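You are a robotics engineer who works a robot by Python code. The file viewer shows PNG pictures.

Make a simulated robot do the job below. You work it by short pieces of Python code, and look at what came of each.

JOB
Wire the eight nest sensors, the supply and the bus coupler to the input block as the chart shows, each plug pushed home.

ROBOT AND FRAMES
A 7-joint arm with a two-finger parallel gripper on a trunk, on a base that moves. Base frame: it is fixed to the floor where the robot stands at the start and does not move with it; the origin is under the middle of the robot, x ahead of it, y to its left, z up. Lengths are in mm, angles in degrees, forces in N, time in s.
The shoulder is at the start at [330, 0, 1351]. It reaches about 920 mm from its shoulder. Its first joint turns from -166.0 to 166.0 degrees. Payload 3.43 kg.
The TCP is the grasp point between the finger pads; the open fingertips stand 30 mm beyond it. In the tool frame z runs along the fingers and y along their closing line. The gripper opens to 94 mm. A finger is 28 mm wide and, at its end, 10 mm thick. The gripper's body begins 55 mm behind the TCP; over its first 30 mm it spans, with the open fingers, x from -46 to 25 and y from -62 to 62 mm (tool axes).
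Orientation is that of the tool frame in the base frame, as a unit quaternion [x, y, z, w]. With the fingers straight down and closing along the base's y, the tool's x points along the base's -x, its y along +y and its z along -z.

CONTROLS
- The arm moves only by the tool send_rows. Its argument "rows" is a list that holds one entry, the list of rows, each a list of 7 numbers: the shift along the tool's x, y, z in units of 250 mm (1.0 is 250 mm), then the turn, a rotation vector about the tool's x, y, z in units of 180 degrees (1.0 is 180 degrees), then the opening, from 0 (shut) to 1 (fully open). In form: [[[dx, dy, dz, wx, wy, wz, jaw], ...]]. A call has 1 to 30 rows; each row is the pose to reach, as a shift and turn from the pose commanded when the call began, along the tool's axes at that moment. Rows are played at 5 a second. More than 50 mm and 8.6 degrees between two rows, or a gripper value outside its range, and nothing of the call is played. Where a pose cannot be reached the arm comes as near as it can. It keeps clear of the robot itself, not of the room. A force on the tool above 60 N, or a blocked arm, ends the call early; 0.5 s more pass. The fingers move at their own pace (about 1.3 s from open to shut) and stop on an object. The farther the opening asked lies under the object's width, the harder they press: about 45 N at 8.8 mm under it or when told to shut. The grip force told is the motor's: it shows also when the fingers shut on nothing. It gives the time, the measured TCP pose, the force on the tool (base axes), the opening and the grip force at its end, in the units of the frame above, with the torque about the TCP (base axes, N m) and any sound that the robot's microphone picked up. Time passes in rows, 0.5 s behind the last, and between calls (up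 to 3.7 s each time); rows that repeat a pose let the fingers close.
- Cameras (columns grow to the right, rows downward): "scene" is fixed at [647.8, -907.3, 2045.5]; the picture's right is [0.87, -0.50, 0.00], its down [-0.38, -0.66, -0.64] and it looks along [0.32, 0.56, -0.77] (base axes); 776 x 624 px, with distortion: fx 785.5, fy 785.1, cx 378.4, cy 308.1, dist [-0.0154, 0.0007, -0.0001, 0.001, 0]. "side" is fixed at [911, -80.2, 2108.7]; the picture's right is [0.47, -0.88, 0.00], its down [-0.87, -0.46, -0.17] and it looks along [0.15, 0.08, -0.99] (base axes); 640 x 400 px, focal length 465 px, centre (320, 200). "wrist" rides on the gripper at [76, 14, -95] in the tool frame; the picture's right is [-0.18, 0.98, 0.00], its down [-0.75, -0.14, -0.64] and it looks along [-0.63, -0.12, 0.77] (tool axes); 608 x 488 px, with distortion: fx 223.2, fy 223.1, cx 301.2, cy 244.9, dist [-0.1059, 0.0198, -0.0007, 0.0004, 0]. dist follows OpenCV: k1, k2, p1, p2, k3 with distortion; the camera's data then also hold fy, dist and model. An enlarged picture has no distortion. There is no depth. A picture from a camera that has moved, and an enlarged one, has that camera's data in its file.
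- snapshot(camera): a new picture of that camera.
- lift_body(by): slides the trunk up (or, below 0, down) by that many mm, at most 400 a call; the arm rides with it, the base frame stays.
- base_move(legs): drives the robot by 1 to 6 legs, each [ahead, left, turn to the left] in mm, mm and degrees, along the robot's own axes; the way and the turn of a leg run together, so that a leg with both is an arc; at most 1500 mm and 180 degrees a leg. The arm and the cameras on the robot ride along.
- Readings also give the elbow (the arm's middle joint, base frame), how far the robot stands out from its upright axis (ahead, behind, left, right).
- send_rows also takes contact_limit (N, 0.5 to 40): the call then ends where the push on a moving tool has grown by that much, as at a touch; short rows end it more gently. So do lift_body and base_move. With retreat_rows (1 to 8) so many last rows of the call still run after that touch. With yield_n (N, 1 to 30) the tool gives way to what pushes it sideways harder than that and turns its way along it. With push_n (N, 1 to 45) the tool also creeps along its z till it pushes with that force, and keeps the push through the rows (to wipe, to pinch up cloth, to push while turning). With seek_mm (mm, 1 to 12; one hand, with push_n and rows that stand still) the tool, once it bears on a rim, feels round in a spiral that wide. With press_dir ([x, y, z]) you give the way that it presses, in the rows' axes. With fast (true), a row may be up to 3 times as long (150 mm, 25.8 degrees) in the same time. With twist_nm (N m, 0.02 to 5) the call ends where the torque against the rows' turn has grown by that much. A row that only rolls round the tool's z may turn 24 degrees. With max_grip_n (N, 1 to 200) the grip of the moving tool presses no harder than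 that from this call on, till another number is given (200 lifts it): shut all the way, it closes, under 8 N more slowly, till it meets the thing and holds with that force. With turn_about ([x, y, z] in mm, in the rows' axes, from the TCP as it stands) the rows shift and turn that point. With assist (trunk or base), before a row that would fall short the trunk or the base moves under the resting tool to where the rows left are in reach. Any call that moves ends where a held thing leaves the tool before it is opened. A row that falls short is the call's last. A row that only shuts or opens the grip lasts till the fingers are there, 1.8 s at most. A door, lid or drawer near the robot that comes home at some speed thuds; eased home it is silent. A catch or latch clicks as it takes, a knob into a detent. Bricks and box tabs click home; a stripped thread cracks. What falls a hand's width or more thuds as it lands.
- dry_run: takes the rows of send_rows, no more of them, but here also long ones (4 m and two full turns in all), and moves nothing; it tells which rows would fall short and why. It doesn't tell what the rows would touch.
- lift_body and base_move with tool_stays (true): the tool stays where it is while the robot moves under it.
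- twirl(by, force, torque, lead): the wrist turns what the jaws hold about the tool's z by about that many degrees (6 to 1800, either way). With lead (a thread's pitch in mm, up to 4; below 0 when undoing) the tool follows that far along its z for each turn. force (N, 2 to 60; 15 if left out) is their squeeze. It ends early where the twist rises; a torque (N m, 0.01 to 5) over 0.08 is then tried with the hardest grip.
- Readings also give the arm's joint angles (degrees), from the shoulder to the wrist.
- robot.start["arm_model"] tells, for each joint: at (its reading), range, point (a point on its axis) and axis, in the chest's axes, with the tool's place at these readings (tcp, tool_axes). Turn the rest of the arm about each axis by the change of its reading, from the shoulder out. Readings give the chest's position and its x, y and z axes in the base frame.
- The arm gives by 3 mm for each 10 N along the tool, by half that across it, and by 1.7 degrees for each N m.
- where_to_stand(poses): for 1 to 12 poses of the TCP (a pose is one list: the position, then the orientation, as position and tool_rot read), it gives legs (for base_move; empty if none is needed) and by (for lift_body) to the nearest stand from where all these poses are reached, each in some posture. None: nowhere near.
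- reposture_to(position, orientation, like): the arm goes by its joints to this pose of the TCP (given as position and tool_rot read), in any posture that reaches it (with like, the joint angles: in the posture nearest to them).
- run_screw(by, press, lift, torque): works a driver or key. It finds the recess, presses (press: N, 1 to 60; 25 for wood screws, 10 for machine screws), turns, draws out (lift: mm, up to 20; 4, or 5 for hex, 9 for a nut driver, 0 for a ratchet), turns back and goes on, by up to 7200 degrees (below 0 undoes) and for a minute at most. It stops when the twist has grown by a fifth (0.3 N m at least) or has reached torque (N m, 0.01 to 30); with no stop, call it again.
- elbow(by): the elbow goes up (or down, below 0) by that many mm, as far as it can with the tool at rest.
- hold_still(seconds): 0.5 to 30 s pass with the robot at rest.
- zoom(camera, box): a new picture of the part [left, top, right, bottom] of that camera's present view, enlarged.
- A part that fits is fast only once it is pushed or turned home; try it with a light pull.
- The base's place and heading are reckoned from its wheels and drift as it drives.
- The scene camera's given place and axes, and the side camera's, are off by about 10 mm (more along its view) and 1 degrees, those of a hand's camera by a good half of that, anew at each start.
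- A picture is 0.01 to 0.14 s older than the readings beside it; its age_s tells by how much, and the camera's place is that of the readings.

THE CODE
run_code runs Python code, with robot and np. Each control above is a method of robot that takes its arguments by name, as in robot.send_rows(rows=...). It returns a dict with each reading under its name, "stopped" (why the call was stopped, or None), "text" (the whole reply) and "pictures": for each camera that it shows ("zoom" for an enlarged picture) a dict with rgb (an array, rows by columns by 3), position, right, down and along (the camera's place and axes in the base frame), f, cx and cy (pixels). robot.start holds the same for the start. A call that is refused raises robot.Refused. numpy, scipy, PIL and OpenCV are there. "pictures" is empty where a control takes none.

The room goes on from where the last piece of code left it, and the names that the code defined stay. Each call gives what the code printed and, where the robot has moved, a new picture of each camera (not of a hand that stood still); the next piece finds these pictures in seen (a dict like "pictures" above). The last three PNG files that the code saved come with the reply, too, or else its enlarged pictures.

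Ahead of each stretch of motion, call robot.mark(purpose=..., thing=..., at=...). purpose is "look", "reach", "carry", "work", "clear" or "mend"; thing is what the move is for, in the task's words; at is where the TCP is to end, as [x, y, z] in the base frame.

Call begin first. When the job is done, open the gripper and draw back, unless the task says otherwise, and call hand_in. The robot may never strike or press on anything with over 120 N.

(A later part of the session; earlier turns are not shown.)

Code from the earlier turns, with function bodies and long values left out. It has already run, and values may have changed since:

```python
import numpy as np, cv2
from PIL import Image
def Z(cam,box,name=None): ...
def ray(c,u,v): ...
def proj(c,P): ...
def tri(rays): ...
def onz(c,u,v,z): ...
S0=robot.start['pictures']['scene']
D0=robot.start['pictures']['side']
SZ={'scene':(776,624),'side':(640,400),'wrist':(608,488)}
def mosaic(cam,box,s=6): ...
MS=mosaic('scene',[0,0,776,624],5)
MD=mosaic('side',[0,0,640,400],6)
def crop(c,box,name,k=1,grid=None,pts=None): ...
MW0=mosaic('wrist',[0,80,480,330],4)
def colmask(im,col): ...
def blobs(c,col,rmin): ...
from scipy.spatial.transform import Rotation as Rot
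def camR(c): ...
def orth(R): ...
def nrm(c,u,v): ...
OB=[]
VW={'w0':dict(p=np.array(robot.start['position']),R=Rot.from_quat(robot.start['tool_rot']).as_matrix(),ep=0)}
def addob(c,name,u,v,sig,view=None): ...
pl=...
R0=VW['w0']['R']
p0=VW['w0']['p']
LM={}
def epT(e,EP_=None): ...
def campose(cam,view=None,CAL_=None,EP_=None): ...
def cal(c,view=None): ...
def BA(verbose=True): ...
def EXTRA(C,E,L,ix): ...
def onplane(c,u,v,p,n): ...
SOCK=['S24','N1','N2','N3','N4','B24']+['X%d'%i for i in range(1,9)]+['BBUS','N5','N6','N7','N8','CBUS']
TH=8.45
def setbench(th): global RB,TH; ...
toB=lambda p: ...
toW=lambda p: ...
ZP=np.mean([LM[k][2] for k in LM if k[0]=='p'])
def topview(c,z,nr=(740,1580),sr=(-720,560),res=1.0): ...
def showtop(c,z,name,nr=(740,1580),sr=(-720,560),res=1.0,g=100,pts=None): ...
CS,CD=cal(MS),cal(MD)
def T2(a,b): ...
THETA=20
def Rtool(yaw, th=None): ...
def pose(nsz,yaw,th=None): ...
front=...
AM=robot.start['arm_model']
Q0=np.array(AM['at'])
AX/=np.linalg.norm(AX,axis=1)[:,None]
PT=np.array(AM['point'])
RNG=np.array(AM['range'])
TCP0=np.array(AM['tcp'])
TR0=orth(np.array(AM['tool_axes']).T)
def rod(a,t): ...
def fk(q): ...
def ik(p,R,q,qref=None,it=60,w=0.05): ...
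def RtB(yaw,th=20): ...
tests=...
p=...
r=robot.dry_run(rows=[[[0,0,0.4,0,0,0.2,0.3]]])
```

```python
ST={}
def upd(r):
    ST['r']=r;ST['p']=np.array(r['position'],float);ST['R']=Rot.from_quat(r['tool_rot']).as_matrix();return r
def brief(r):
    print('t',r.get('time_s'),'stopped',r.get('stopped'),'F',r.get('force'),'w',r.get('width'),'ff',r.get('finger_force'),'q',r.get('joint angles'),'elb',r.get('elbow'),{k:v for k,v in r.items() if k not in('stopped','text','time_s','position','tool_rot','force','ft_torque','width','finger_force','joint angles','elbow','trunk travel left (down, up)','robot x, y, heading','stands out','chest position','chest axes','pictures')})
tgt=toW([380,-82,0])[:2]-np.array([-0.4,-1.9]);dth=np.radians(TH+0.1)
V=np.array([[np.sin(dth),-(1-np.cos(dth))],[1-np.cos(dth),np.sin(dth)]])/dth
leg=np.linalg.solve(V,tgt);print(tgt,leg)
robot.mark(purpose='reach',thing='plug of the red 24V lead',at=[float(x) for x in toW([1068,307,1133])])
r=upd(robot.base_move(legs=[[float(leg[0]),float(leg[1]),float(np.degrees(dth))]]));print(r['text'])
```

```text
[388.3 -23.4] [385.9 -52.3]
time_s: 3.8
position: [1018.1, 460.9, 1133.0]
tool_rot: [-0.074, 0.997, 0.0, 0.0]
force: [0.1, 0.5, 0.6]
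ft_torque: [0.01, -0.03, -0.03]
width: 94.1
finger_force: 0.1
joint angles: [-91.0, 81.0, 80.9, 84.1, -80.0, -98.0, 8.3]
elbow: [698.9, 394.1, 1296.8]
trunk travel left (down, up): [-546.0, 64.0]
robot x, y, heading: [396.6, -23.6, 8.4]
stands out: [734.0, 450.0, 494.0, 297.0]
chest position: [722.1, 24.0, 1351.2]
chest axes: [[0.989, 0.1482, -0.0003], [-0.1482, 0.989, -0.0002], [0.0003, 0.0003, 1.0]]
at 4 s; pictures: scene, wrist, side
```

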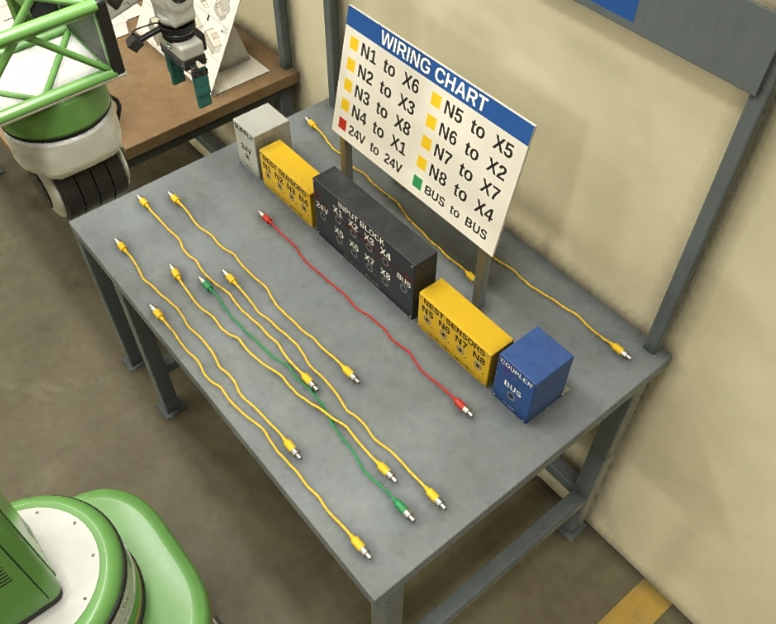

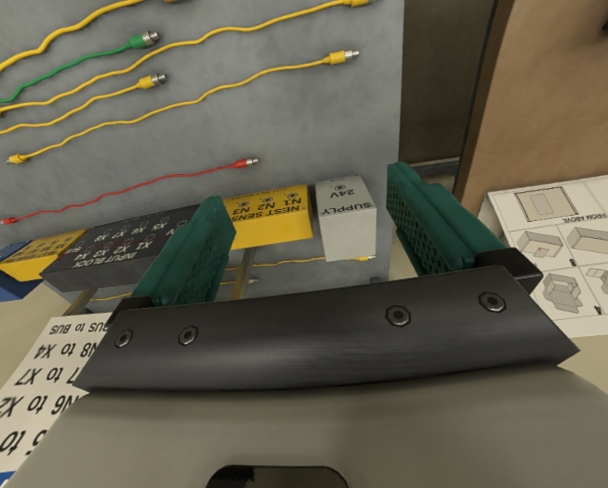

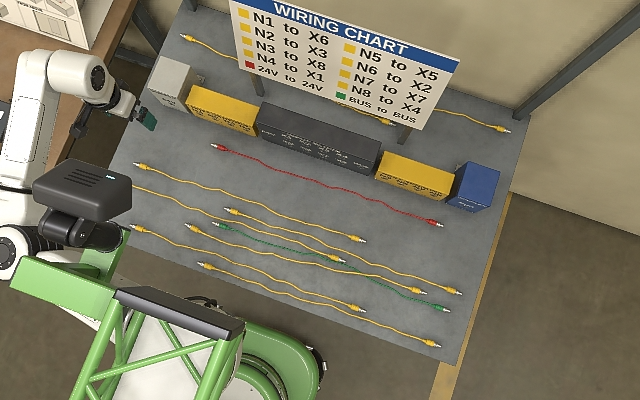

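```python
CUREP=1
EP={0:np.zeros(3),1:np.zeros(3)};EPPIV={0:np.zeros(2),1:np.array([396.6,-23.6])};EPREF=1;EPSIG={0:[8,8,0.7]}
def newview(name):
    VW[name]=dict(p=ST['p'].copy(),R=ST['R'].copy(),ep=CUREP);return name
def wmos(name,box,s=4):
    c=mosaic('wrist',box,s);c['view']=newview(name);return c
MW1=wmos('w1',[0,20,400,340],4)
def faceview(c,P,half=14,res=0.1,hs=None):
    c=cal(c);b=toB(P);hs=hs or half
    gs=np.arange(-hs,hs+1e-6,res);g=np.arange(-half,half+1e-6,res);Zz,S=np.meshgrid(-g,-gs,indexing='ij')
    Q=toW(np.c_[np.full(S.size,b[0]),b[1]+S.ravel(),b[2]+Zz.ravel()])
    uv=proj(c,Q).astype(np.float32).reshape(S.shape+(2,))
    return cv2.remap(c['rgb'],uv[...,0],uv[...,1],cv2.INTER_CUBIC)
rows=[np.hstack([faceview(c,LM[k],res=0.2,half=20) for k in ('S24','N1','N2','X5','X6','X2')]) for c in (MS,MD,MW1)]
Image.fromarray(np.vstack(rows)).save('a.png')
crop(MW1,[0,0,1600,1280],'b.png',k=0.75,pts=proj(cal(MW1),np.array([LM[k] for k in LM if k[:2] not in('ft','fs','wt')])))
```

```text
at 4 s; pictures: a.png, b.png
```

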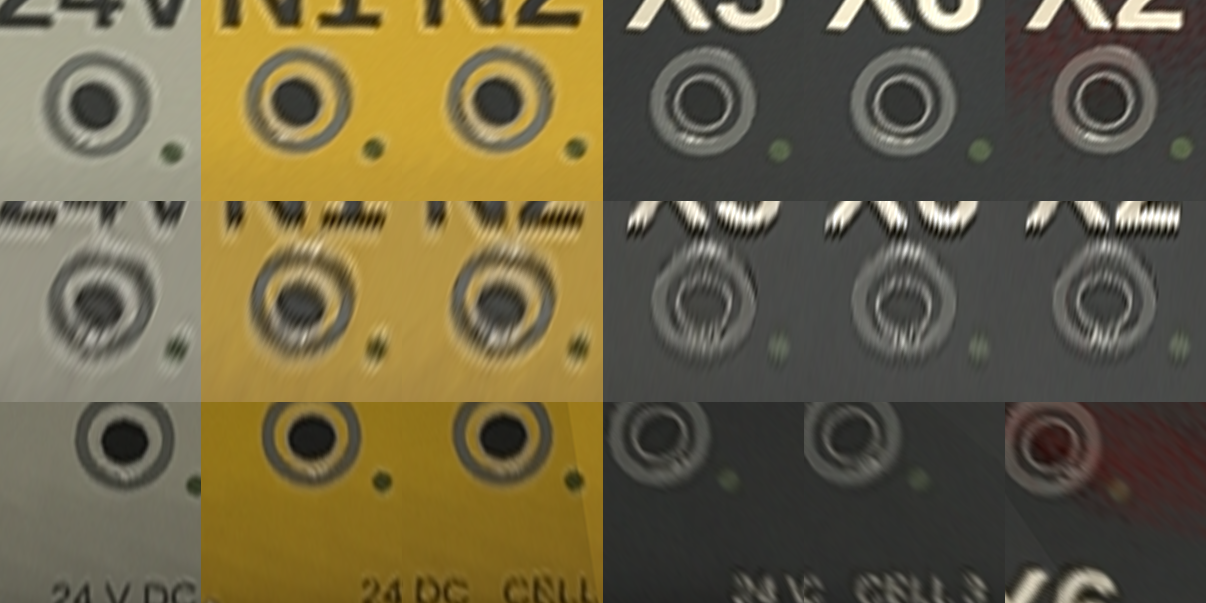

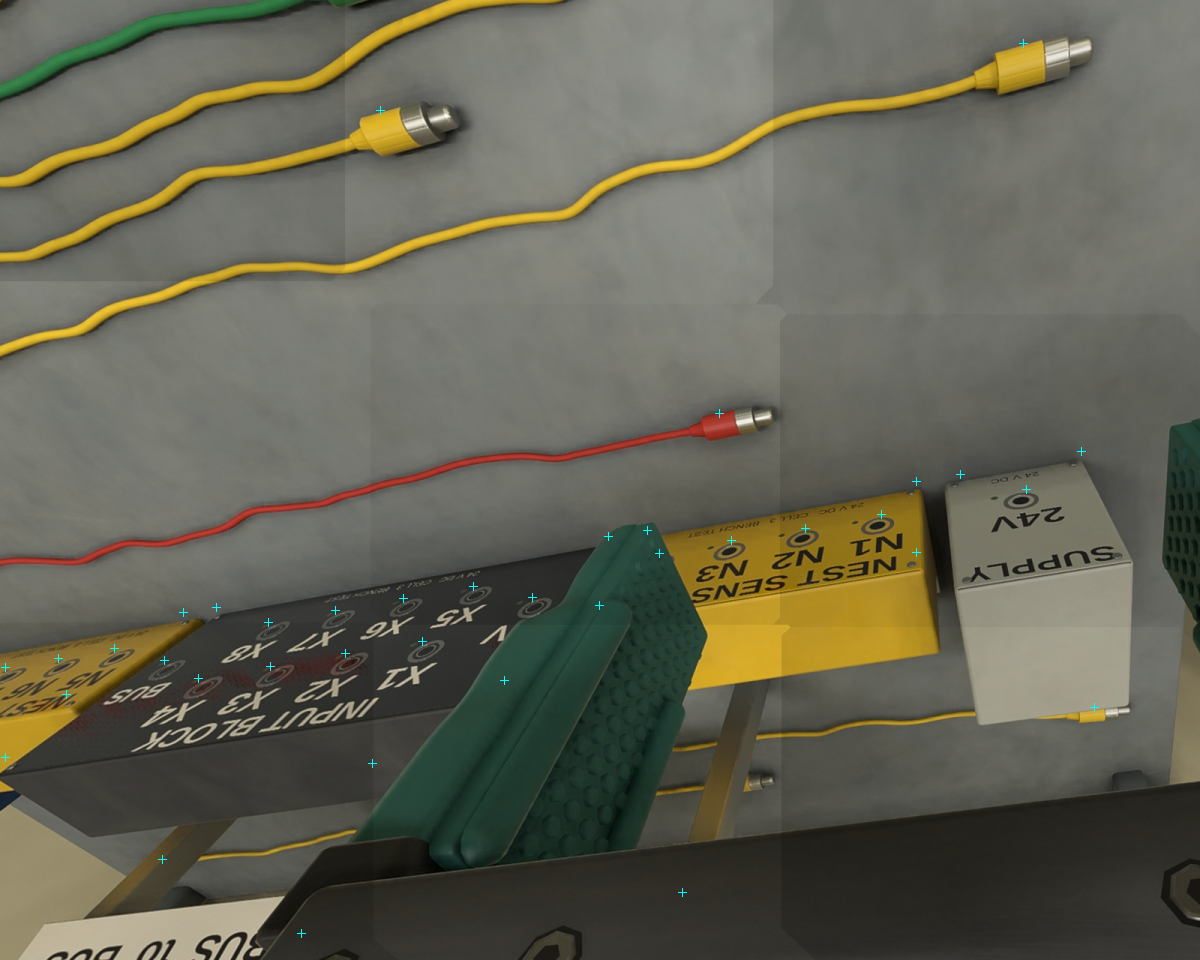

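```python
from scipy.optimize import minimize
from scipy.signal import fftconvolve
def findring(c,P,search=6,res=0.2):
    half=search+12;im=faceview(c,P,half=half,res=res).astype(np.float32)
    im=cv2.GaussianBlur(im,(0,0),1.2)
    gx=cv2.Sobel(im,cv2.CV_32F,1,0)/8;gy=cv2.Sobel(im,cv2.CV_32F,0,1)/8
    k=int(round(11.6/res));y,x=np.mgrid[-k:k+1,-k:k+1]*res;rr=np.hypot(x,y)+1e-9
    w=np.exp(-(rr-10.3)**2/(2*.3**2))-np.exp(-(rr-7.9)**2/(2*.3**2));w/=np.abs(w).sum()
    sc_=0
    for ch in range(3):
        a=fftconvolve(gx[...,ch],(w*x/rr)[::-1,::-1],'valid')+fftconvolve(gy[...,ch],(w*y/rr)[::-1,::-1],'valid');sc_=sc_+a*a
    sc_=np.sqrt(sc_);i,j=np.unravel_index(sc_.argmax(),sc_.shape)
    if min(i,j)<1 or max(i,j)>sc_.shape[0]-2:return None,0,None
    pk=lambda a,b,c_:0.5*(a-c_)/(a-2*b+c_)
    di=i+pk(sc_[i-1,j],sc_[i,j],sc_[i+1,j])-(sc_.shape[0]-1)/2;dj=j+pk(sc_[i,j-1],sc_[i,j],sc_[i,j+1])-(sc_.shape[1]-1)/2
    Q=toW(toB(P)+[0,-dj*res,-di*res]);return proj(cal(c),Q),sc_[i,j],np.array([-dj*res,-di*res])
# plug model: origin at the collar's front, x to the tip
PARTS=[('c',-42,2.75,-32,4.5),('c',-32,7.25,-10.5,7.25),('m',-10.5,7.25,0,7.25),('m',0,4.35,9,4.35),('m',9,4.35,10.5,3)]
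def circ(C,a,x,r,n=28):
    e1=np.cross(a,[0,0,1.]);e1/=np.linalg.norm(e1);e2=np.cross(a,e1);t=np.linspace(0,2*np.pi,n,endpoint=False)
    return C+x*a+r*(np.outer(np.cos(t),e1)+np.outer(np.sin(t),e2))
def render(cc,C,a,box,ss=3,cable=True):
    l,t,r,b=box;im=np.zeros(((b-t)*ss,(r-l)*ss),np.uint8)
    parts=([('c',-46,2.25,-42,2.25)] if cable else [])+PARTS
    xc=(cc['position']-C)@a
    for kind,x0,r0,x1,r1 in sorted(parts,key=lambda p:-max(p[1]-xc,xc-p[3],0)):
        uv=proj(cc,np.r_[circ(C,a,x0,r0),circ(C,a,x1,r1)]);uv=((uv-[l,t]+.5)*ss-.5)*16
        h=cv2.convexHull(uv.astype(np.int32));cv2.fillConvexPoly(im,h,255 if kind=='c' else 0,cv2.LINE_8,4)
    return cv2.resize(im,(r-l,b-t),interpolation=cv2.INTER_AREA).astype(np.float32)/255
def colprob(im,col):
    f=im.astype(np.float32);R_,G_,B_=f[...,0],f[...,1],f[...,2]
    if col=='y': v=((R_+G_)/2-B_)/(R_+G_+60)*2; lo,hi=0.2,0.62
    if col=='r': v=(R_-G_)/(R_+G_+40); lo,hi=0.08,0.42
    if col=='g': v=(G_-R_)/(R_+G_+30); lo,hi=0.04,0.24
    return np.clip((v-lo)/(hi-lo),0,1)
def adir(yaw,pit=0): return toW([np.cos(np.radians(yaw))*np.cos(np.radians(pit)),np.sin(np.radians(yaw))*np.cos(np.radians(pit)),np.sin(np.radians(pit))])
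def fitplug(cs,x0,col,free=(0,1,3),show=None,coarse=0):
    # x = n,s,z,yaw,pitch (bench frame) of the collar's front
    x0=np.array(list(x0)+[0]*(5-len(x0)),float);free=list(free)
    for rnd in range(2):
        D=[]
        for c in cs:
            cc=cal(c);C=toW(x0[:3]);a=adir(*x0[3:5]);m=3.5+(coarse if rnd==0 else 0)
            uv=proj(cc,np.r_[circ(C,a,-44,4+m),circ(C,a,-32,7.25+m),circ(C,a,-4+m,7.25+m)])
            H,W=c['rgb'].shape[:2]
            box=[max(0,int(uv[:,0].min())),max(0,int(uv[:,1].min())),min(W,int(uv[:,0].max())+1),min(H,int(uv[:,1].max())+1)]
            k=min(1,110/max(box[2]-box[0],box[3]-box[1]))
            sub=c['rgb'][box[1]:box[3],box[0]:box[2]];w,h=max(2,int(sub.shape[1]*k)),max(2,int(sub.shape[0]*k));kx,ky=w/sub.shape[1],h/sub.shape[0]
            c2=dict(cc);c2.update(f=cc['f']*kx,fy=cc['f']*ky,cx=(cc['cx']-box[0]+.5)*kx-.5,cy=(cc['cy']-box[1]+.5)*ky-.5)
            pr=cv2.resize(colprob(sub,col),(w,h),interpolation=cv2.INTER_AREA)
            roi=np.zeros((h,w),np.uint8);cv2.fillConvexPoly(roi,cv2.convexHull(((uv-box[:2])*[kx,ky]).astype(np.int32)),1)
            D.append((c2,[0,0,w,h],pr,roi.astype(np.float32),box))
        def cost(v):
            x=x0.copy();x[free]+=v;C=toW(x[:3]);a=adir(*x[3:5])
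            return sum((((render(c2,C,a,bx)-pr)**2)*roi).sum()/roi.sum() for c2,bx,pr,roi,_ in D)
        st=np.array([1.5,1.5,1.5,5,5])[free]*(1 if rnd==0 else .4)*(1+(coarse/3 if rnd==0 else 0))
        s=minimize(cost,np.zeros(len(free)),method='Nelder-Mead',options=dict(initial_simplex=np.r_[np.zeros((1,len(free))),np.diag(st)],xatol=0.03,fatol=1e-6,maxfev=500))
        x0[free]+=s.x
    if show:
        ims=[outline(c,x0) for c in cs];Image.fromarray(np.hstack(ims)).save(show)
    return x0,s.fun/len(cs)
def outline(c,x,size=360,m=14,extra=None):
    cc=cal(c);C=toW(x[:3]);a=adir(*x[3:5]);uv=proj(cc,np.r_[circ(C,a,-42-m,7+m),circ(C,a,10+m,7+m)])
    ce=(uv.min(0)+uv.max(0))/2;k=size/np.ptp(uv,axis=0).max();M=np.array([[k,0,size/2-k*ce[0]],[0,k,size/2-k*ce[1]]])
    im=cv2.warpAffine(c['rgb'],M,(size,size),flags=cv2.INTER_CUBIC)
    for kind,x0,r0,x1,r1 in PARTS:
        p=proj(cc,np.r_[circ(C,a,x0,r0),circ(C,a,x1,r1)])@M[:,:2].T+M[:,2]
        cv2.polylines(im,[cv2.convexHull((p*16).astype(np.int32))],True,(0,200,255),1,cv2.LINE_AA,4)
    return im
PL={}
for k in pl:
    yw=90 if k[-1]=='L' else -90;b=toB(LM['p'+k]);col={'R':'r','V':'g'}.get(k[0],'y')
    x,e=fitplug([MS,MD],[b[0],b[1]+24.9*np.sign(yw),ZP,yw],col,free=(0,1,2,3),show='a.png' if k=='R_L' else 'b.png' if k=='E_L' else None);PL[k]=x;print(k,x,round(e,4))
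for k in SOCK:
    print(k,[ (lambda o:(np.round(o[1],1),o[2]))(findring(c,LM[k],3)) for c in (MS,MD)])
```

```text
A_L [999.1 394.2 810.4  91.5   0. ] 0.0169
B_L [938.  430.1 810.7  89.5   0. ] 0.0194
C_L [830.9 333.  810.8  90.6   0. ] 0.0177
E_L [885.7 187.2 810.4  82.6   0. ] 0.0159
F_L [966.1  99.9 810.3  89.8   0. ] 0.0141
D_L [798.5 112.2 810.7  91.2   0. ] 0.015
G_R [1360.6 -261.1  810.6  -94.3    0. ] 0.0169
H_R [1453.9 -580.4  809.2  -88.1    0. ] 0.0103
G_L [1413.2  421.2  809.    85.9    0. ] 0.0191
A_R [1011.4 -289.1  810.3  -89.2    0. ] 0.0121
F_R [ 940.6 -253.3  810.5  -89.2    0. ] 0.0129
C_R [ 831.2 -350.5  810.3  -90.4    0. ] 0.0136
E_R [ 933.5 -492.2  810.2  -87.2    0. ] 0.0128
B_R [ 965.3 -583.1  810.1  -89.9    0. ] 0.0121
D_R [ 813.2 -570.6  810.4  -88.9    0. ] 0.0147
R_L [1127.1  204.2  809.8   89.9    0. ] 0.0167
R_R [1126.8 -478.9  809.9  -90.     0. ] 0.0151
V_L [916.6 114.7 810.6  90.4   0. ] 0.0141
V_R [ 909.8 -565.9  810.4  -89.     0. ] 0.0135
S24 [(np.float64(13.6), array([ 0.8, -0.9])), (np.float64(11.0), array([ 0. , -0.4]))]
N1 [(np.float64(13.7), array([ 0.6, -0.1])), (np.float64(11.3), array([-0.1, -0.2]))]
N2 [(np.float64(13.7), array([0.4, 0.1])), (np.float64(10.7), array([-0.1, -0.3]))]
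N3 [(np.float64(13.5), array([0.4, 0.2])), (np.float64(10.9), array([-0., -0.]))]
N4 [(np.float64(14.0), array([0.4, 0.3])), (np.float64(11.4), array([0.1, 0.2]))]
B24 [(np.float64(12.1), array([0.4, 0.5])), (np.float64(7.2), array([0.3, 1.1]))]
X1 [(np.float64(12.7), array([-0. ,  0.3])), (np.float64(8.2), array([0.2, 0.8]))]
X2 [(np.float64(12.6), array([-0. ,  0.3])), (np.float64(8.3), array([0.2, 0.6]))]
X3 [(np.float64(13.3), array([0.1, 0.3])), (np.float64(8.0), array([0.3, 0.4]))]
X4 [(np.float64(13.4), array([0.1, 0.1])), (np.float64(7.8), array([0.4, 0.2]))]
X5 [(np.float64(12.2), array([-0.1, -0.1])), (np.float64(7.5), array([0. , 0.3]))]
X6 [(np.float64(12.9), array([ 0.1, -0.2])), (np.float64(7.2), array([0.2, 0.3]))]
X7 [(np.float64(13.0), array([ 0.2, -0.2])), (np.float64(7.5), array([ 0.4, -0.2]))]
X8 [(np.float64(13.6), array([ 0.4, -0.3])), (np.float64(7.7), array([ 0.5, -0.3]))]
BBUS [(np.float64(13.7), array([-0.6,  0.8])), (np.float64(8.0), array([-0.2,  0.5]))]
N5 [(np.float64(15.4), array([-0.3,  0.8])), (np.float64(12.8), array([0.1, 0.6]))]
N6 [(np.float64(15.0), array([-0.2,  0.6])), (np.float64(12.3), array([ 0. , -0.2]))]
N7 [(np.float64(15.9), array([-0.1,  0.3])), (np.float64(12.9), array([-0. , -0.8]))]
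N8 [(np.float64(16.6), array([0. , 0.1])), (np.float64(13.0), array([-0.2, -1.6]))]
CBUS [(np.float64(8.5), array([-0.4,  0.5])), (np.float64(3.5), array([0.6, 0.9]))]
at 4 s; pictures: b.png, a.png
```

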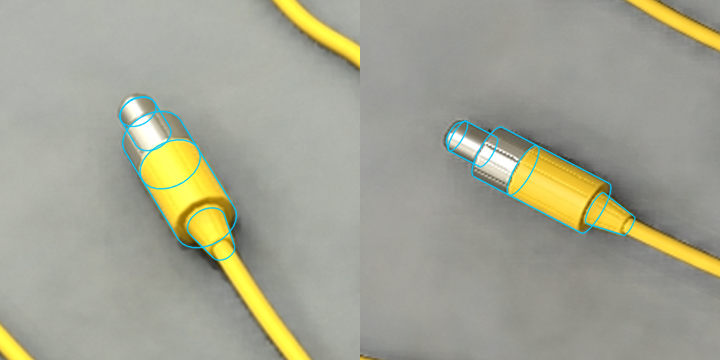

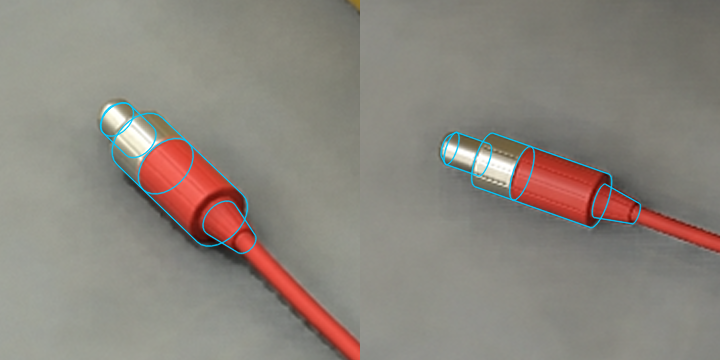

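```python
COL=lambda k:{'R':'r','V':'g'}.get(k[0],'y')
OB=[o for o in OB if o[2] not in SOCK and o[2][0]!='p']
def addrings(c,names,sig=0.8,search=3,minsc=4,verbose=True):
    out=[]
    for k in names:
        uv,s,d=findring(c,LM[k],search)
        if uv is not None and s>minsc: addob(c,k,*uv,sig,c.get('view'));out.append((k,round(float(s),1),np.round(d,1).tolist()))
        else: out.append((k,'miss',s))
    if verbose:print(out)
def addplug(c,k,x,sig=1.2,coarse=0):
    x2,e=fitplug([c],x,COL(k),free=(0,1),coarse=coarse);P=toW(x2[:3])-21*adir(x2[3])
    addob(c,'p'+k,*proj(cal(c),P),sig,c.get('view'));return x2,e
addrings(MS,SOCK,0.5,verbose=False);addrings(MD,SOCK,0.6,minsc=3,verbose=False)
for k in pl:
    if k!='G_R':
        addplug(MS,k,PL[k]);addplug(MD,k,PL[k])
for k in ['A_L','C_L','E_L','F_L','D_L','C_R','E_R','B_R','R_L','V_L','V_R']: addplug(MW0,k,PL[k],1.2)
for k,uv in dict(S24=(1020,500),N1=(877,525),N2=(802,538),N3=(729,550),X5=(474,596),X6=(405,607),X1=(426,651),X2=(349,664),X8=(272,630),N5=(117,657)).items(): addob(MW1,k,uv[0]/.75,uv[1]/.75,2,'w1')
del LM['pG_R']
SD=BA()
OB=[o for o in OB if o[1]!='w1']
addrings(MW1,['S24','N1','N2','N3','X5','X6','X7','X8','X1','X2','X3','X4','BBUS','N5','N6'],0.7,minsc=2.5)
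def plx(k):
    b=toB(LM['p'+k]+21*adir(PL[k][3]));return np.r_[b,PL[k][3],0]
for k in ['A_L','F_L','R_L']: print(addplug(MW1,k,plx(k),1.5,coarse=2),plx(k))
SD=BA()
for n in SOCK+['pR_L','pR_R','pD_L']: print(n,toB(LM[n]),SD[n])
```

```text
Traceback (most recent call last):
  File "code17", line 12, in addplug
    x2,e=fitplug([c],x,COL(k),free=(0,1),coarse=coarse);P=toW(x2[:3])-21*adir(x2[3])
         ~~~~~~~^^^^^^^^^^^^^^^^^^^^^^^^^^^^^^^^^^^^^^^
  File "code16", line 44, in fitplug
    cc=cal(c);C=toW(x0[:3]);a=adir(*x0[3:5]);m=3.5+(coarse if rnd==0 else 0)
  File "code9", line 17, in cal
    p,R=campose(c['cam'],view if view is not None else c.get('view'));d=dict(c);d.update(position=p,right=R[:,0],down=R[:,1],along=R[:,2]);return d
        ~~~~~~~^^^^^^^^^^^^^^^^^^^^^^^^^^^^^^^^^^^^^^^^^^^^^^^^^^^^^^
  File "code9", line 13, in campose
    v=VW[view] if isinstance(view,str) else view;Re,te=epT(v['ep'],EP_)
                                                           ~^^^^^^
TypeError: 'NoneType' object is not subscriptable
at 4 s; pictures: none, as the robot has not moved
```

```python
MW0['view']='w0'
for k in ['A_L','C_L','E_L','F_L','D_L','C_R','E_R','B_R','R_L','V_L','V_R']: addplug(MW0,k,PL[k],1.2)
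for k,uv in dict(S24=(1020,500),N1=(877,525),N2=(802,538),N3=(729,550),X5=(474,596),X6=(405,607),X1=(426,651),X2=(349,664),X8=(272,630),N5=(117,657)).items(): addob(MW1,k,uv[0]/.75,uv[1]/.75,2,'w1')
LM.pop('pG_R',None)
SD=BA(False)
OB=[o for o in OB if o[1]!='w1']
addrings(MW1,['S24','N1','N2','N3','X5','X6','X7','X8','X1','X2','X3','X4','BBUS','N5','N6'],0.7,minsc=2.5)
def plx(k):
    b=toB(LM['p'+k]+21*adir(PL[k][3]));return np.r_[b,PL[k][3],0]
for k in ['A_L','F_L','R_L']: print(addplug(MW1,k,plx(k),1.5,coarse=2),plx(k))
SD=BA()
for n in SOCK+['pR_L','pR_R','pD_L']: print(n,toB(LM[n]),SD[n])
```

```text
[('S24', 12.7, [-0.0, 0.6]), ('N1', 11.3, [0.3, 0.6]), ('N2', 10.9, [0.4, 0.6]), ('N3', 11.0, [0.5, 0.4]), ('X5', 7.4, [0.7, 0.4]), ('X6', 7.0, [0.6, 0.4]), ('X7', 6.5, [0.6, 0.6]), ('X8', 5.8, [0.8, 0.9]), ('X1', 9.6, [0.6, 0.4]), ('X2', 7.8, [0.5, 0.3]), ('X3', 7.1, [0.6, 0.6]), ('X4', 6.7, [0.4, 0.5]), ('BBUS', 5.6, [0.5, 0.7]), ('N5', 7.4, [0.4, 1.0]), ('N6', 7.1, [0.4, 1.1])]
(array([1006.4,  390.2,  809.5,   91.5,    0. ]), np.float64(0.010499113239347935)) [1005.7  390.5  809.5   91.5    0. ]
(array([972.7,  96.7, 809.5,  89.8,   0. ]), np.float64(0.014380324631929398)) [972.2  96.3 809.5  89.8   0. ]
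(array([1134. ,  200.1,  809.6,   89.9,    0. ]), np.float64(0.01261172816157341)) [1133.5  200.3  809.6   89.9    0. ]
scene [ 5.63  9.92  1.55 -0.22  0.38  0.75] +- [6.92 7.46 4.76 0.06 0.18 0.23]
side [-0.32 -8.5   5.52 -0.23 -0.37 -0.08] +- [3.06 3.37 4.97 0.08 0.08 0.28]
wrist [-12.79  -3.     9.79  -0.13  -0.24   0.23] +- [0.88 0.59 1.1  0.1  0.19 0.22]
ep 0 [ 5.78 -2.7   0.02] +- [1.8  1.94 0.06]
rms 0.2940823753635704 worst [(('scene', None, 'NL_BR'), array([-1.71,  0.37])), (('side', None, 'NL_BR'), array([ 1.19, -1.22])), (('side', None, 'C_BR'), array([-1.15,  0.1 ])), (('side', None, 'NL_BL'), array([ 1.12, -0.18])), (('side', None, 'C_BL'), array([-1.05,  0.4 ]))]
S24 [1198.6  350.3  846.9] [1.4 0.9 2.4]
N1 [1198.5  263.   846.9] [1.3 0.8 2.3]
N2 [1198.4  215.4  847. ] [1.3 0.9 2.3]
N3 [1198.3  167.8  847. ] [1.4 1.1 2.3]
N4 [1198.2  120.1  847. ] [1.5 1.3 2.3]
B24 [1198.    47.7  876.9] [1.7 1.6 2.2]
X1 [1197.9   -8.7  906.5] [1.9 1.9 2.1]
X2 [1197.9  -60.3  906.6] [2.1 2.1 2. ]
X3 [1197.8 -111.9  906.6] [2.3 2.4 2. ]
X4 [1197.7 -163.5  906.6] [2.6 2.6 2.1]
X5 [1198.    -8.6  847.1] [1.9 1.9 2.3]
X6 [1197.9  -60.2  847.1] [2.1 2.1 2.3]
X7 [1197.8 -111.8  847.2] [2.3 2.4 2.3]
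X8 [1197.8 -163.4  847.2] [2.6 2.6 2.3]
BBUS [1197.7 -219.9  876.9] [2.8 2.9 2.2]
N5 [1197.7 -292.4  846.9] [3.2 3.3 2.3]
N6 [1197.6 -340.   846.9] [3.4 3.5 2.3]
N7 [1197.5 -387.5  846.8] [3.6 3.8 2.3]
N8 [1197.5 -435.1  846.8] [3.8 4.  2.3]
CBUS [1197.4 -522.3  847. ] [4.2 4.5 2.4]
pR_L [1134.   179.5  808.9] [1.2 1.  2.5]
pR_R [1133.1 -461.8  808.8] [3.9 4.2 2.6]
pD_L [805.3  88.2 808.7] [1.8 1.9 2.5]
at 4 s; pictures: none, as the robot has not moved
```

```python
from scipy.interpolate import BSpline
s20,c20=np.sin(np.radians(20)),np.cos(np.radians(20))
AT=np.array([-c20,0,s20]);DT=np.array([s20,0,c20])
CT=27.5*AT+26.6*DT     # collar front of a held plug, tool frame
def state():
    R=RB.T@ST['R'];a=R@AT;y=R[:,1]
    yaw=np.degrees(np.arctan2(-y[0],y[1]));h=np.array([np.cos(np.radians(yaw)),np.sin(np.radians(yaw)),0])
    pit=np.degrees(np.arctan2(a[2],a@h))
    return np.r_[toB(ST['p']+ST['R']@CT),yaw,pit,ST['r']['width']]
def tcp_of(x):
    R=Rtool(x[3],20+x[4]);return toW(x[:3])-R@CT,R
def plan(ctrl,v=200,w=38,acc=380,jaw0=None,hold=0,deg=3):
    # ctrl: rows of n,s,z,yaw,pitch,opening(mm); B-spline from the present pose
    x0=state()
    if jaw0 is not None:x0[5]=jaw0
    X=np.array([x0]+[list(c) for c in ctrl],float);k=min(deg,len(X)-1)
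    kn=np.r_[np.zeros(k),np.linspace(0,1,len(X)-k+1),np.ones(k)];u=np.linspace(0,1,400);D=BSpline(kn,X,k)(u)
    P=np.array([tcp_of(d)[0] for d in D]);dP=np.diff(P,axis=0);ds=np.linalg.norm(dP,axis=1);da=np.hypot(np.diff(D[:,3]),np.diff(D[:,4]))
    dl=np.maximum(np.hypot(ds,da*v/w*0.7),da*v/w)+1e-6;L=np.r_[0,np.cumsum(dl)]
    T_=dP/dl[:,None];cur=np.r_[0,np.linalg.norm(np.diff(T_,axis=0),axis=1)/dl[1:],0]
    sp=np.minimum(v,np.sqrt(acc*1.3/(cur+1e-9)));sp[0]=sp[-1]=0
    for i in range(1,400):sp[i]=min(sp[i],np.sqrt(sp[i-1]**2+2*acc*dl[i-1]))
    for i in range(398,-1,-1):sp[i]=min(sp[i],np.sqrt(sp[i+1]**2+2*acc*0.7*dl[i]))
    t=np.r_[0,np.cumsum(2*dl/(sp[1:]+sp[:-1]+1e-9))];N=max(1,int(np.ceil(t[-1]*5)))
    ui=np.interp(np.linspace(0,t[-1],N+1)[1:],t,u);Y=BSpline(kn,X,k)(ui)
    res0=Rot.from_matrix(Rtool(x0[3],20+x0[4]).T@ST['R']).as_rotvec()
    out=[]
    for i,y in enumerate(Y):
        R=Rtool(y[3],20+y[4])@Rot.from_rotvec(res0*(1-(i+1)/N)).as_matrix();out.append((toW(y[:3])-R@CT,R,y[5]))
    return out+[out[-1]]*hold,Y
def torows(ps):
    return [[float(v) for v in np.r_[ST['R'].T@(p-ST['p'])/250,Rot.from_matrix(ST['R'].T@R).as_rotvec()/np.pi,np.clip(j/94,0,1)]] for p,R,j in ps]
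def go(ctrl,purpose,thing,dry=True,send=None,**kw):
    ps,Y=plan(ctrl,**kw);rows=torows(ps)
    if len(rows)>30: raise Exception('too many rows %d'%len(rows))
    if dry:
        d=robot.dry_run(rows=[rows])
        if 'every row is in reach' not in d['text']: raise Exception(d['text'])
    robot.mark(purpose=purpose,thing=thing,at=[round(float(x),1) for x in ps[-1][0]])
    r=upd(robot.send_rows(rows=[rows],**(send or {})));print(len(rows),'rows');brief(r);print('state',state(),'aim',np.array(ctrl[-1],float));return r
print(state())
x=plx('R_L');print(x)
ps,Y=plan([[1100,260,1020,45,-8,55],[x[0],x[1],930,x[3],0,26],[x[0],x[1],x[2]+32,x[3],0,26]]);print(len(Y))
r=go([[1100,260,1020,45,-8,55],[x[0],x[1],930,x[3],0,26],[x[0],x[1],x[2]+32,x[3],0,26]],'reach','left plug of the red 24V lead')
```

```text
[1091.5  306.3 1098.6    0.   -20.    94.1]
[1134.   200.5  808.9   89.9    0. ]
17
17 rows
t 8.3 stopped None F [-0.2, -0.5, 0.5] w 26.7 ff 0.1 q [-77.3, 50.9, 89.7, 86.7, -31.2, -91.6, -100.0] elb [777.9, 307.3, 1116.7] {"joints allow a turn about the tool's z of": [260.0, -110.0]}
state [1135.   201.5  840.6   90.     0.1   26.7] aim [1134.   200.5  840.9   89.9    0.    26. ]
at 8 s; pictures: scene, wrist, side
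```

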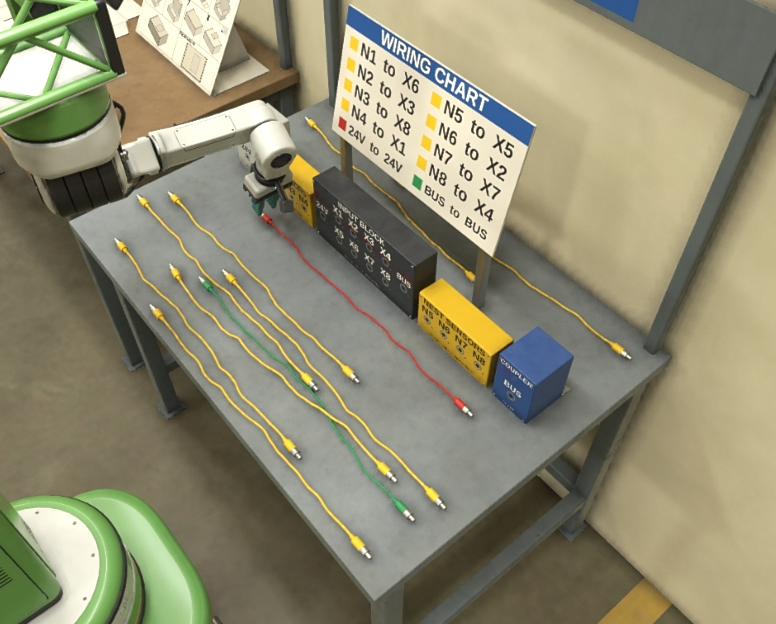

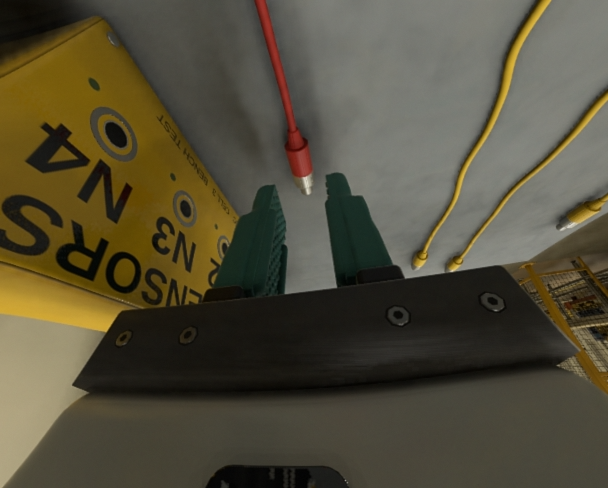

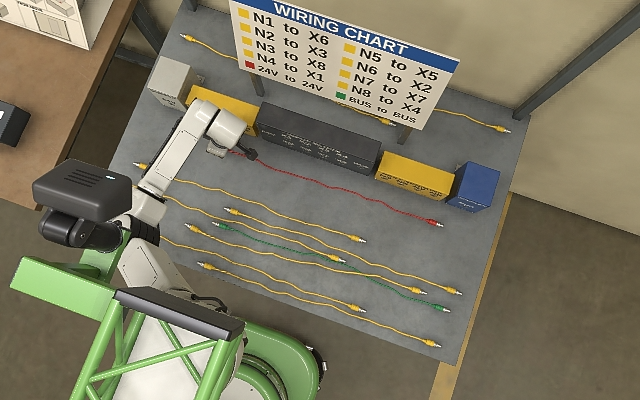

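```python
MW2=wmos('w2',[60,60,608,310],4)
addrings(MW2,['N4','N3','N2'],1.0,search=6,minsc=2)
for k in ['R_L','A_L','B_L']: print(addplug(MW2,k,plx(k),1.5,coarse=3),plx(k))
SD=BA()
for n in ['S24','N4','CBUS','pR_L','pR_R','pD_L']: print(n,toB(LM[n]),SD[n])
w=ST['r']['width']/2
tips=np.array([ST['p']+ST['R']@np.array([x,y,30]) for x in(-13.2,13.2) for y in(-w,w)])
im=outline(MW2,plx('R_L'),size=600,m=30)
Image.fromarray(im).save('a.png')
crop(MW2,[650,200,1350,800],'b.png',pts=proj(cal(MW2),tips),grid=100)
c=mosaic('scene',[215,150,344,254],6)
crop(c,[0,0,774,624],'c.png',pts=proj(cal(c),np.r_[tips,[LM['pR_L']],[ST['p']+ST['R']@np.array([x,w+17,-50.3]) for x in(-7.5,7.5)]]))
```

```text
[('N4', 9.1, [-0.9, -1.7]), ('N3', 8.9, [-1.8, -1.6]), ('N2', 6.9, [-2.6, -1.4])]
(array([1134.9,  197.6,  808.9,   89.9,    0. ]), np.float64(0.030657567083835602)) [1134.   200.5  808.9   89.9    0. ]
(array([1009.7,  384.3,  808.8,   91.5,    0. ]), np.float64(0.04874669387936592)) [1006.2  390.8  808.8   91.5    0. ]
(array([949.8, 419.4, 808.8,  89.5,   0. ]), np.float64(0.051332928240299225)) [945.  427.  808.8  89.5   0. ]
scene [ 5.54 -1.11  8.05 -0.22  0.31  0.65] +- [4.89 3.52 2.78 0.05 0.14 0.18]
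side [ -0.29 -13.05  12.44  -0.21  -0.4   -0.2 ] +- [2.28 1.92 2.75 0.08 0.07 0.22]
wrist [-12.41  -2.9    9.17  -0.09  -0.12   0.15] +- [0.55 0.59 0.95 0.07 0.14 0.17]
ep 0 [ 3.33 -4.22  0.03] +- [0.77 1.66 0.05]
rms 0.3026644207297235 worst [(('scene', None, 'NL_BR'), array([-1.7 ,  0.38])), (('side', None, 'NL_BR'), array([ 1.18, -1.22])), (('side', None, 'NL_BL'), array([ 1.13, -0.18])), (('side', None, 'C_BR'), array([-1.12,  0.09])), (('side', None, 'C_BL'), array([-1.04,  0.39]))]
S24 [1199.6  351.4  843.9] [0.5 0.5 1. ]
N4 [1199.7  119.5  843.9] [0.6 0.5 0.9]
CBUS [1200.3 -528.1  844.1] [3.  1.6 1.1]
pR_L [1134.9  178.9  805.6] [0.5 0.5 1. ]
pR_R [1135.3 -467.3  805.6] [2.9 1.5 1.1]
pD_L [803.7  86.1 805.5] [1.1 1.4 1.1]
at 8 s; pictures: a.png, b.png, c.png
```

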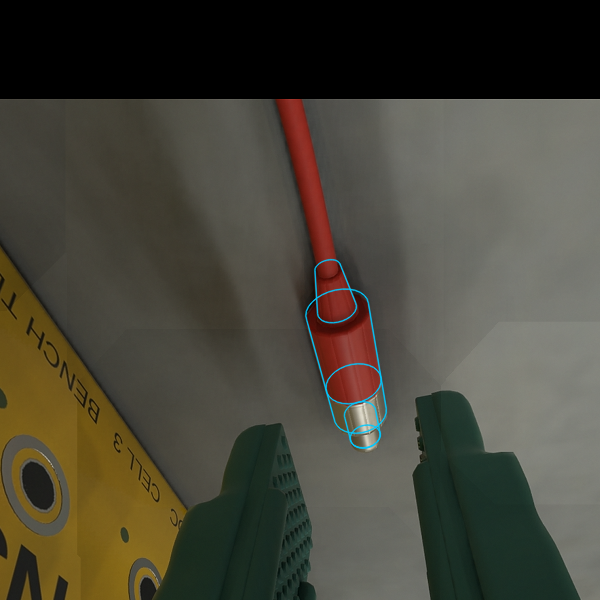

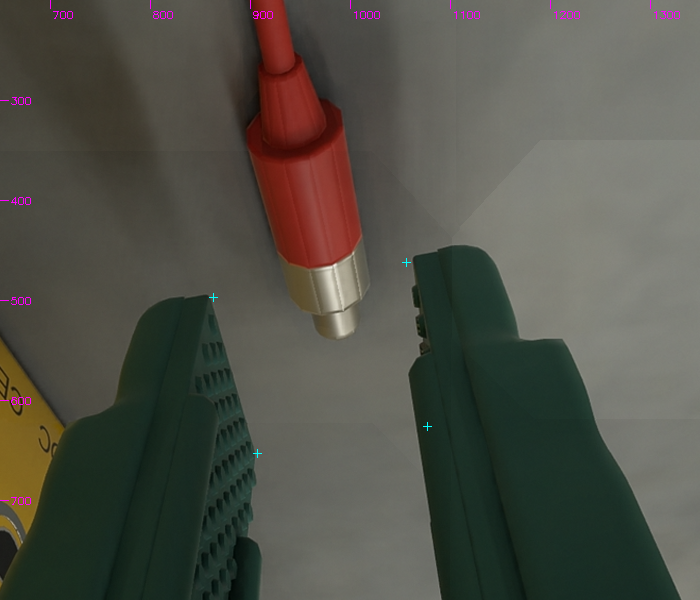

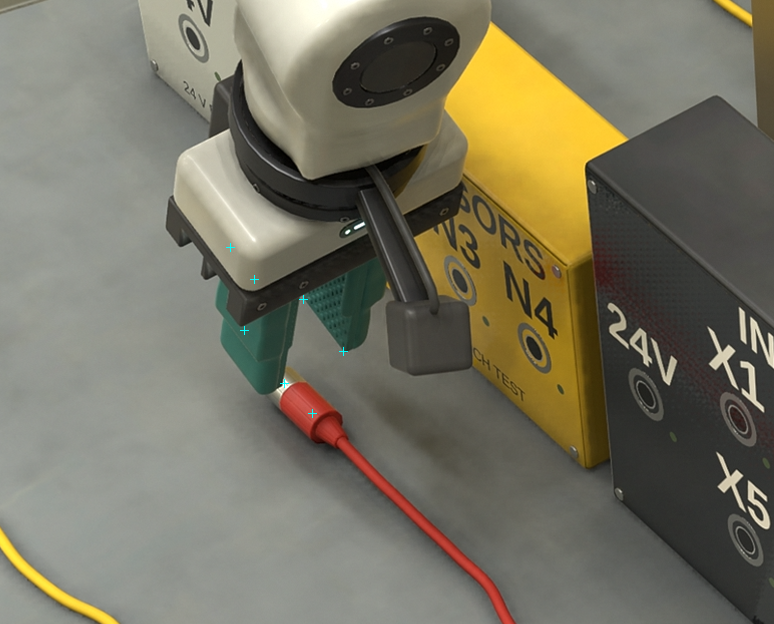

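```python
def grasp(x,thing,open_=26,via=None,send=None):
    ctrl=(via or [[x[0],x[1],x[2]+14,x[3],x[4],open_]])+[[x[0],x[1],x[2],x[3],x[4],open_]]
    ps,Y=plan(ctrl,v=120,acc=200,hold=1,jaw0=None if via else open_);ps.append((ps[-1][0],ps[-1][1],0))
    rows=torows(ps)
    d=robot.dry_run(rows=[rows])
    if 'every row is in reach' not in d['text']: raise Exception(d['text'])
    robot.mark(purpose='reach',thing=thing,at=[round(float(v),1) for v in ps[-1][0]])
    r=upd(robot.send_rows(rows=[rows],**(send or {})));print(len(rows),'rows');brief(r);print('state',state(),'aim',np.array(ctrl[-1],float));return r
x=plx('R_L');x[1]+=0.3
r=grasp(x,'left plug of the red 24V lead')
def heldshot(name='h'):
    z=robot.zoom(camera='wrist',box=[250,150,372,248])['pictures']['zoom'];z['cam']='wrist';z['view']=dict(p=ST['p'].copy(),R=ST['R'].copy(),ep=CUREP);return z
H1=heldshot();xs=state()
x2,e=fitplug([H1],xs[:5],'r',free=(0,1),show=None);print(x2,e)
Image.fromarray(np.hstack([outline(H1,xs,500),cv2.resize(H1['rgb'],(623,500))])).save('a.png')
c=mosaic('scene',[215,150,344,254],6);crop(c,[150,200,600,560],'b.png',k=1.5)
```

```text
7 rows
t 10.5 stopped None F [0.9, -0.4, 1.8] w 13.5 ff 44.6 q [-76.4, 48.2, 90.3, 82.2, -28.6, -87.6, -99.3] elb [787.0, 296.4, 1103.5] {'mean force': [0.28, -0.04, 1.02], "joints allow a turn about the tool's z of": [300.0, -100.0]}
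state [1134.3  199.8  805.7   90.     0.1   13.5] aim [1134.9  200.2  805.6   89.9    0.    26. ]
[1134.2  199.7  805.7   90.     0.1] 0.07966671139001846
at 11 s; pictures: scene, wrist, side, a.png, b.png
```

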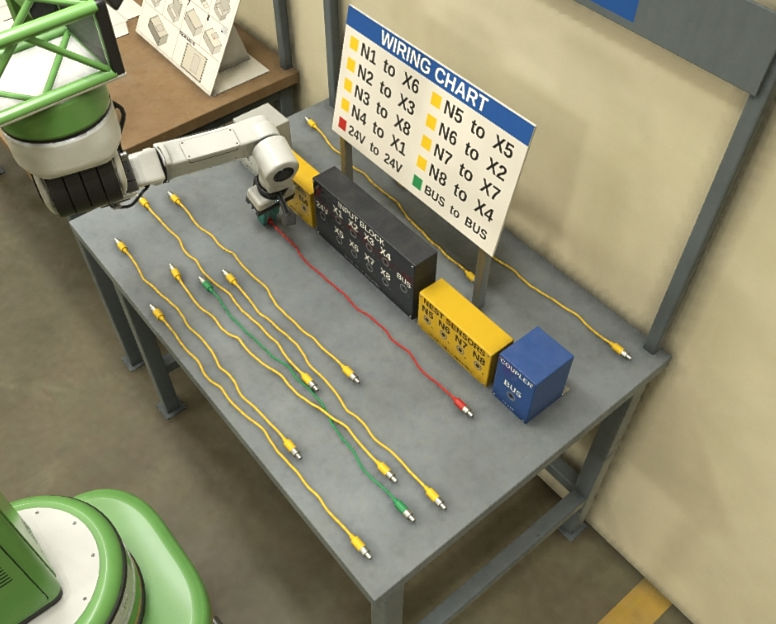

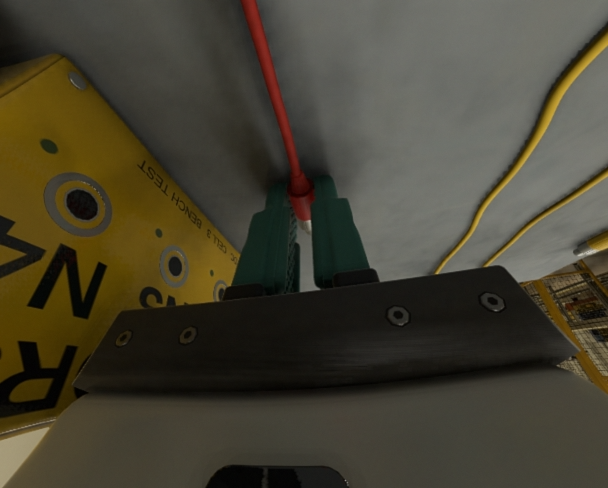

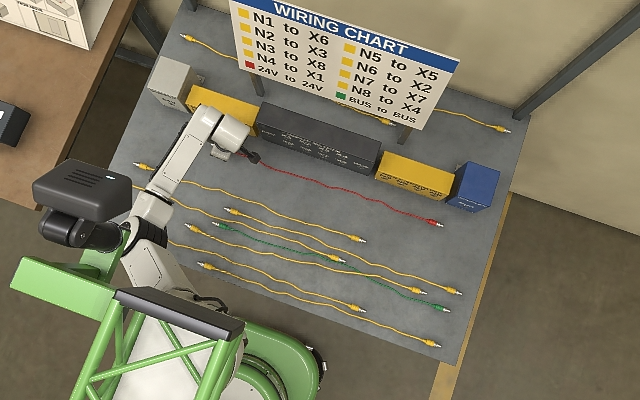

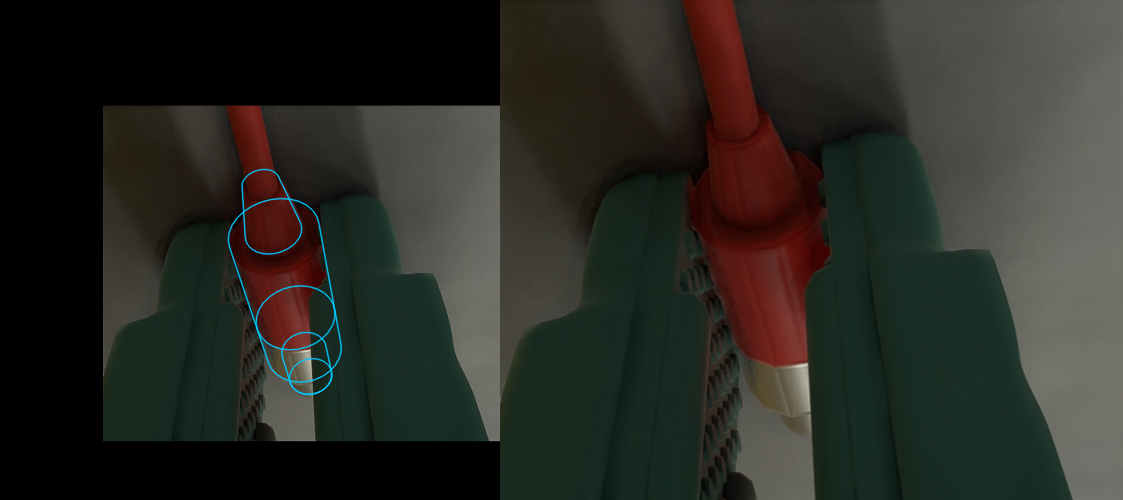

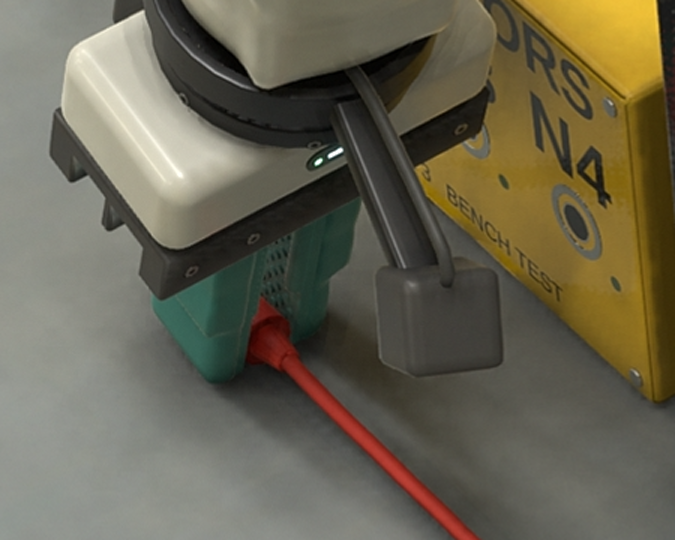

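```python
PARTS=[('c',-41.2,2.75,-31.4,4.5),('c',-31.4,7.25,-10.5,7.25),('m',-10.5,7.25,0,7.25),('m',0,4.35,9.5,4.35),('m',9.5,4.35,11,3)]
k=toB(LM['S24']);x=state()
r=go([[x[0],x[1],850,90,0,0],[1115,290,868,55,0,0],[1125,k[1],k[2]+3,3,0,0],[1155,k[1],k[2],0,0,0],[k[0]-19,k[1],k[2],0,0,0]],'carry','red lead plug to the supply 24V socket',jaw0=0,v=150,w=35,acc=300,hold=1)
def wzoom(box):
    z=robot.zoom(camera='wrist',box=list(box))['pictures']['zoom'];z['cam']='wrist';z['view']=dict(p=ST['p'].copy(),R=ST['R'].copy(),ep=CUREP);return z
def fzoom(cam,P,half=None):
    c={'scene':S0,'side':D0}[cam];c=dict(c);c['cam']=cam;uv=proj(cal(c),P);W,H=SZ[cam];w,h=(W/12,H/12) if half is None else (half,half*H/W)
    u=np.clip(uv[0],w,W-w);v=np.clip(uv[1],h,H-h)
    z=robot.zoom(camera=cam,box=[float(u-w),float(v-h),float(u+w),float(v+h)])['pictures']['zoom'];z['cam']=cam;return z
def drawring(c,P,im=None,rs=(10.3,4.5)):
    im=c['rgb'].copy() if im is None else im
    for r_ in rs: cv2.polylines(im,[(proj(cal(c),circ(P,adir(0),0,r_,40))*16).astype(np.int32)],True,(255,0,255),1,cv2.LINE_AA,4)
    return im
def drawplug(c,x,im=None):
    im=c['rgb'].copy() if im is None else im;cc=cal(c);C=toW(x[:3]);a=adir(*x[3:5])
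    for kind,x0,r0,x1,r1 in PARTS:
        p=proj(cc,np.r_[circ(C,a,x0,r0),circ(C,a,x1,r1)]);cv2.polylines(im,[cv2.convexHull((p*16).astype(np.int32))],True,(0,200,255),1,cv2.LINE_AA,4)
    return im
H2=wzoom([255,170,357,252]);Image.fromarray(np.hstack([H2['rgb'],drawplug(H2,state(),drawring(H2,LM['S24']))])).save('a.png')
c=fzoom('scene',LM['S24']);im=np.hstack([c['rgb'][150:480,200:580],drawplug(c,state(),drawring(c,LM['S24']))[150:480,200:580]]);Image.fromarray(cv2.resize(im,None,fx=1.5,fy=1.5,interpolation=cv2.INTER_CUBIC)).save('b.png')
```

```text
19 rows
t 14.4 stopped None F [-0.2, 0.0, -0.7] w 13.6 ff 44.4 q [-83.0, 62.0, 94.0, 51.7, -80.8, -52.9, 32.0] elb [749.2, 351.6, 1178.3] {"joints allow a turn about the tool's z of": [140.0, -210.0]}
state [1180.   351.3  844.1    0.3   -0.    13.6] aim [1180.6  351.4  843.9    0.     0.     0. ]
at 15 s; pictures: scene, wrist, side, a.png, b.png
```

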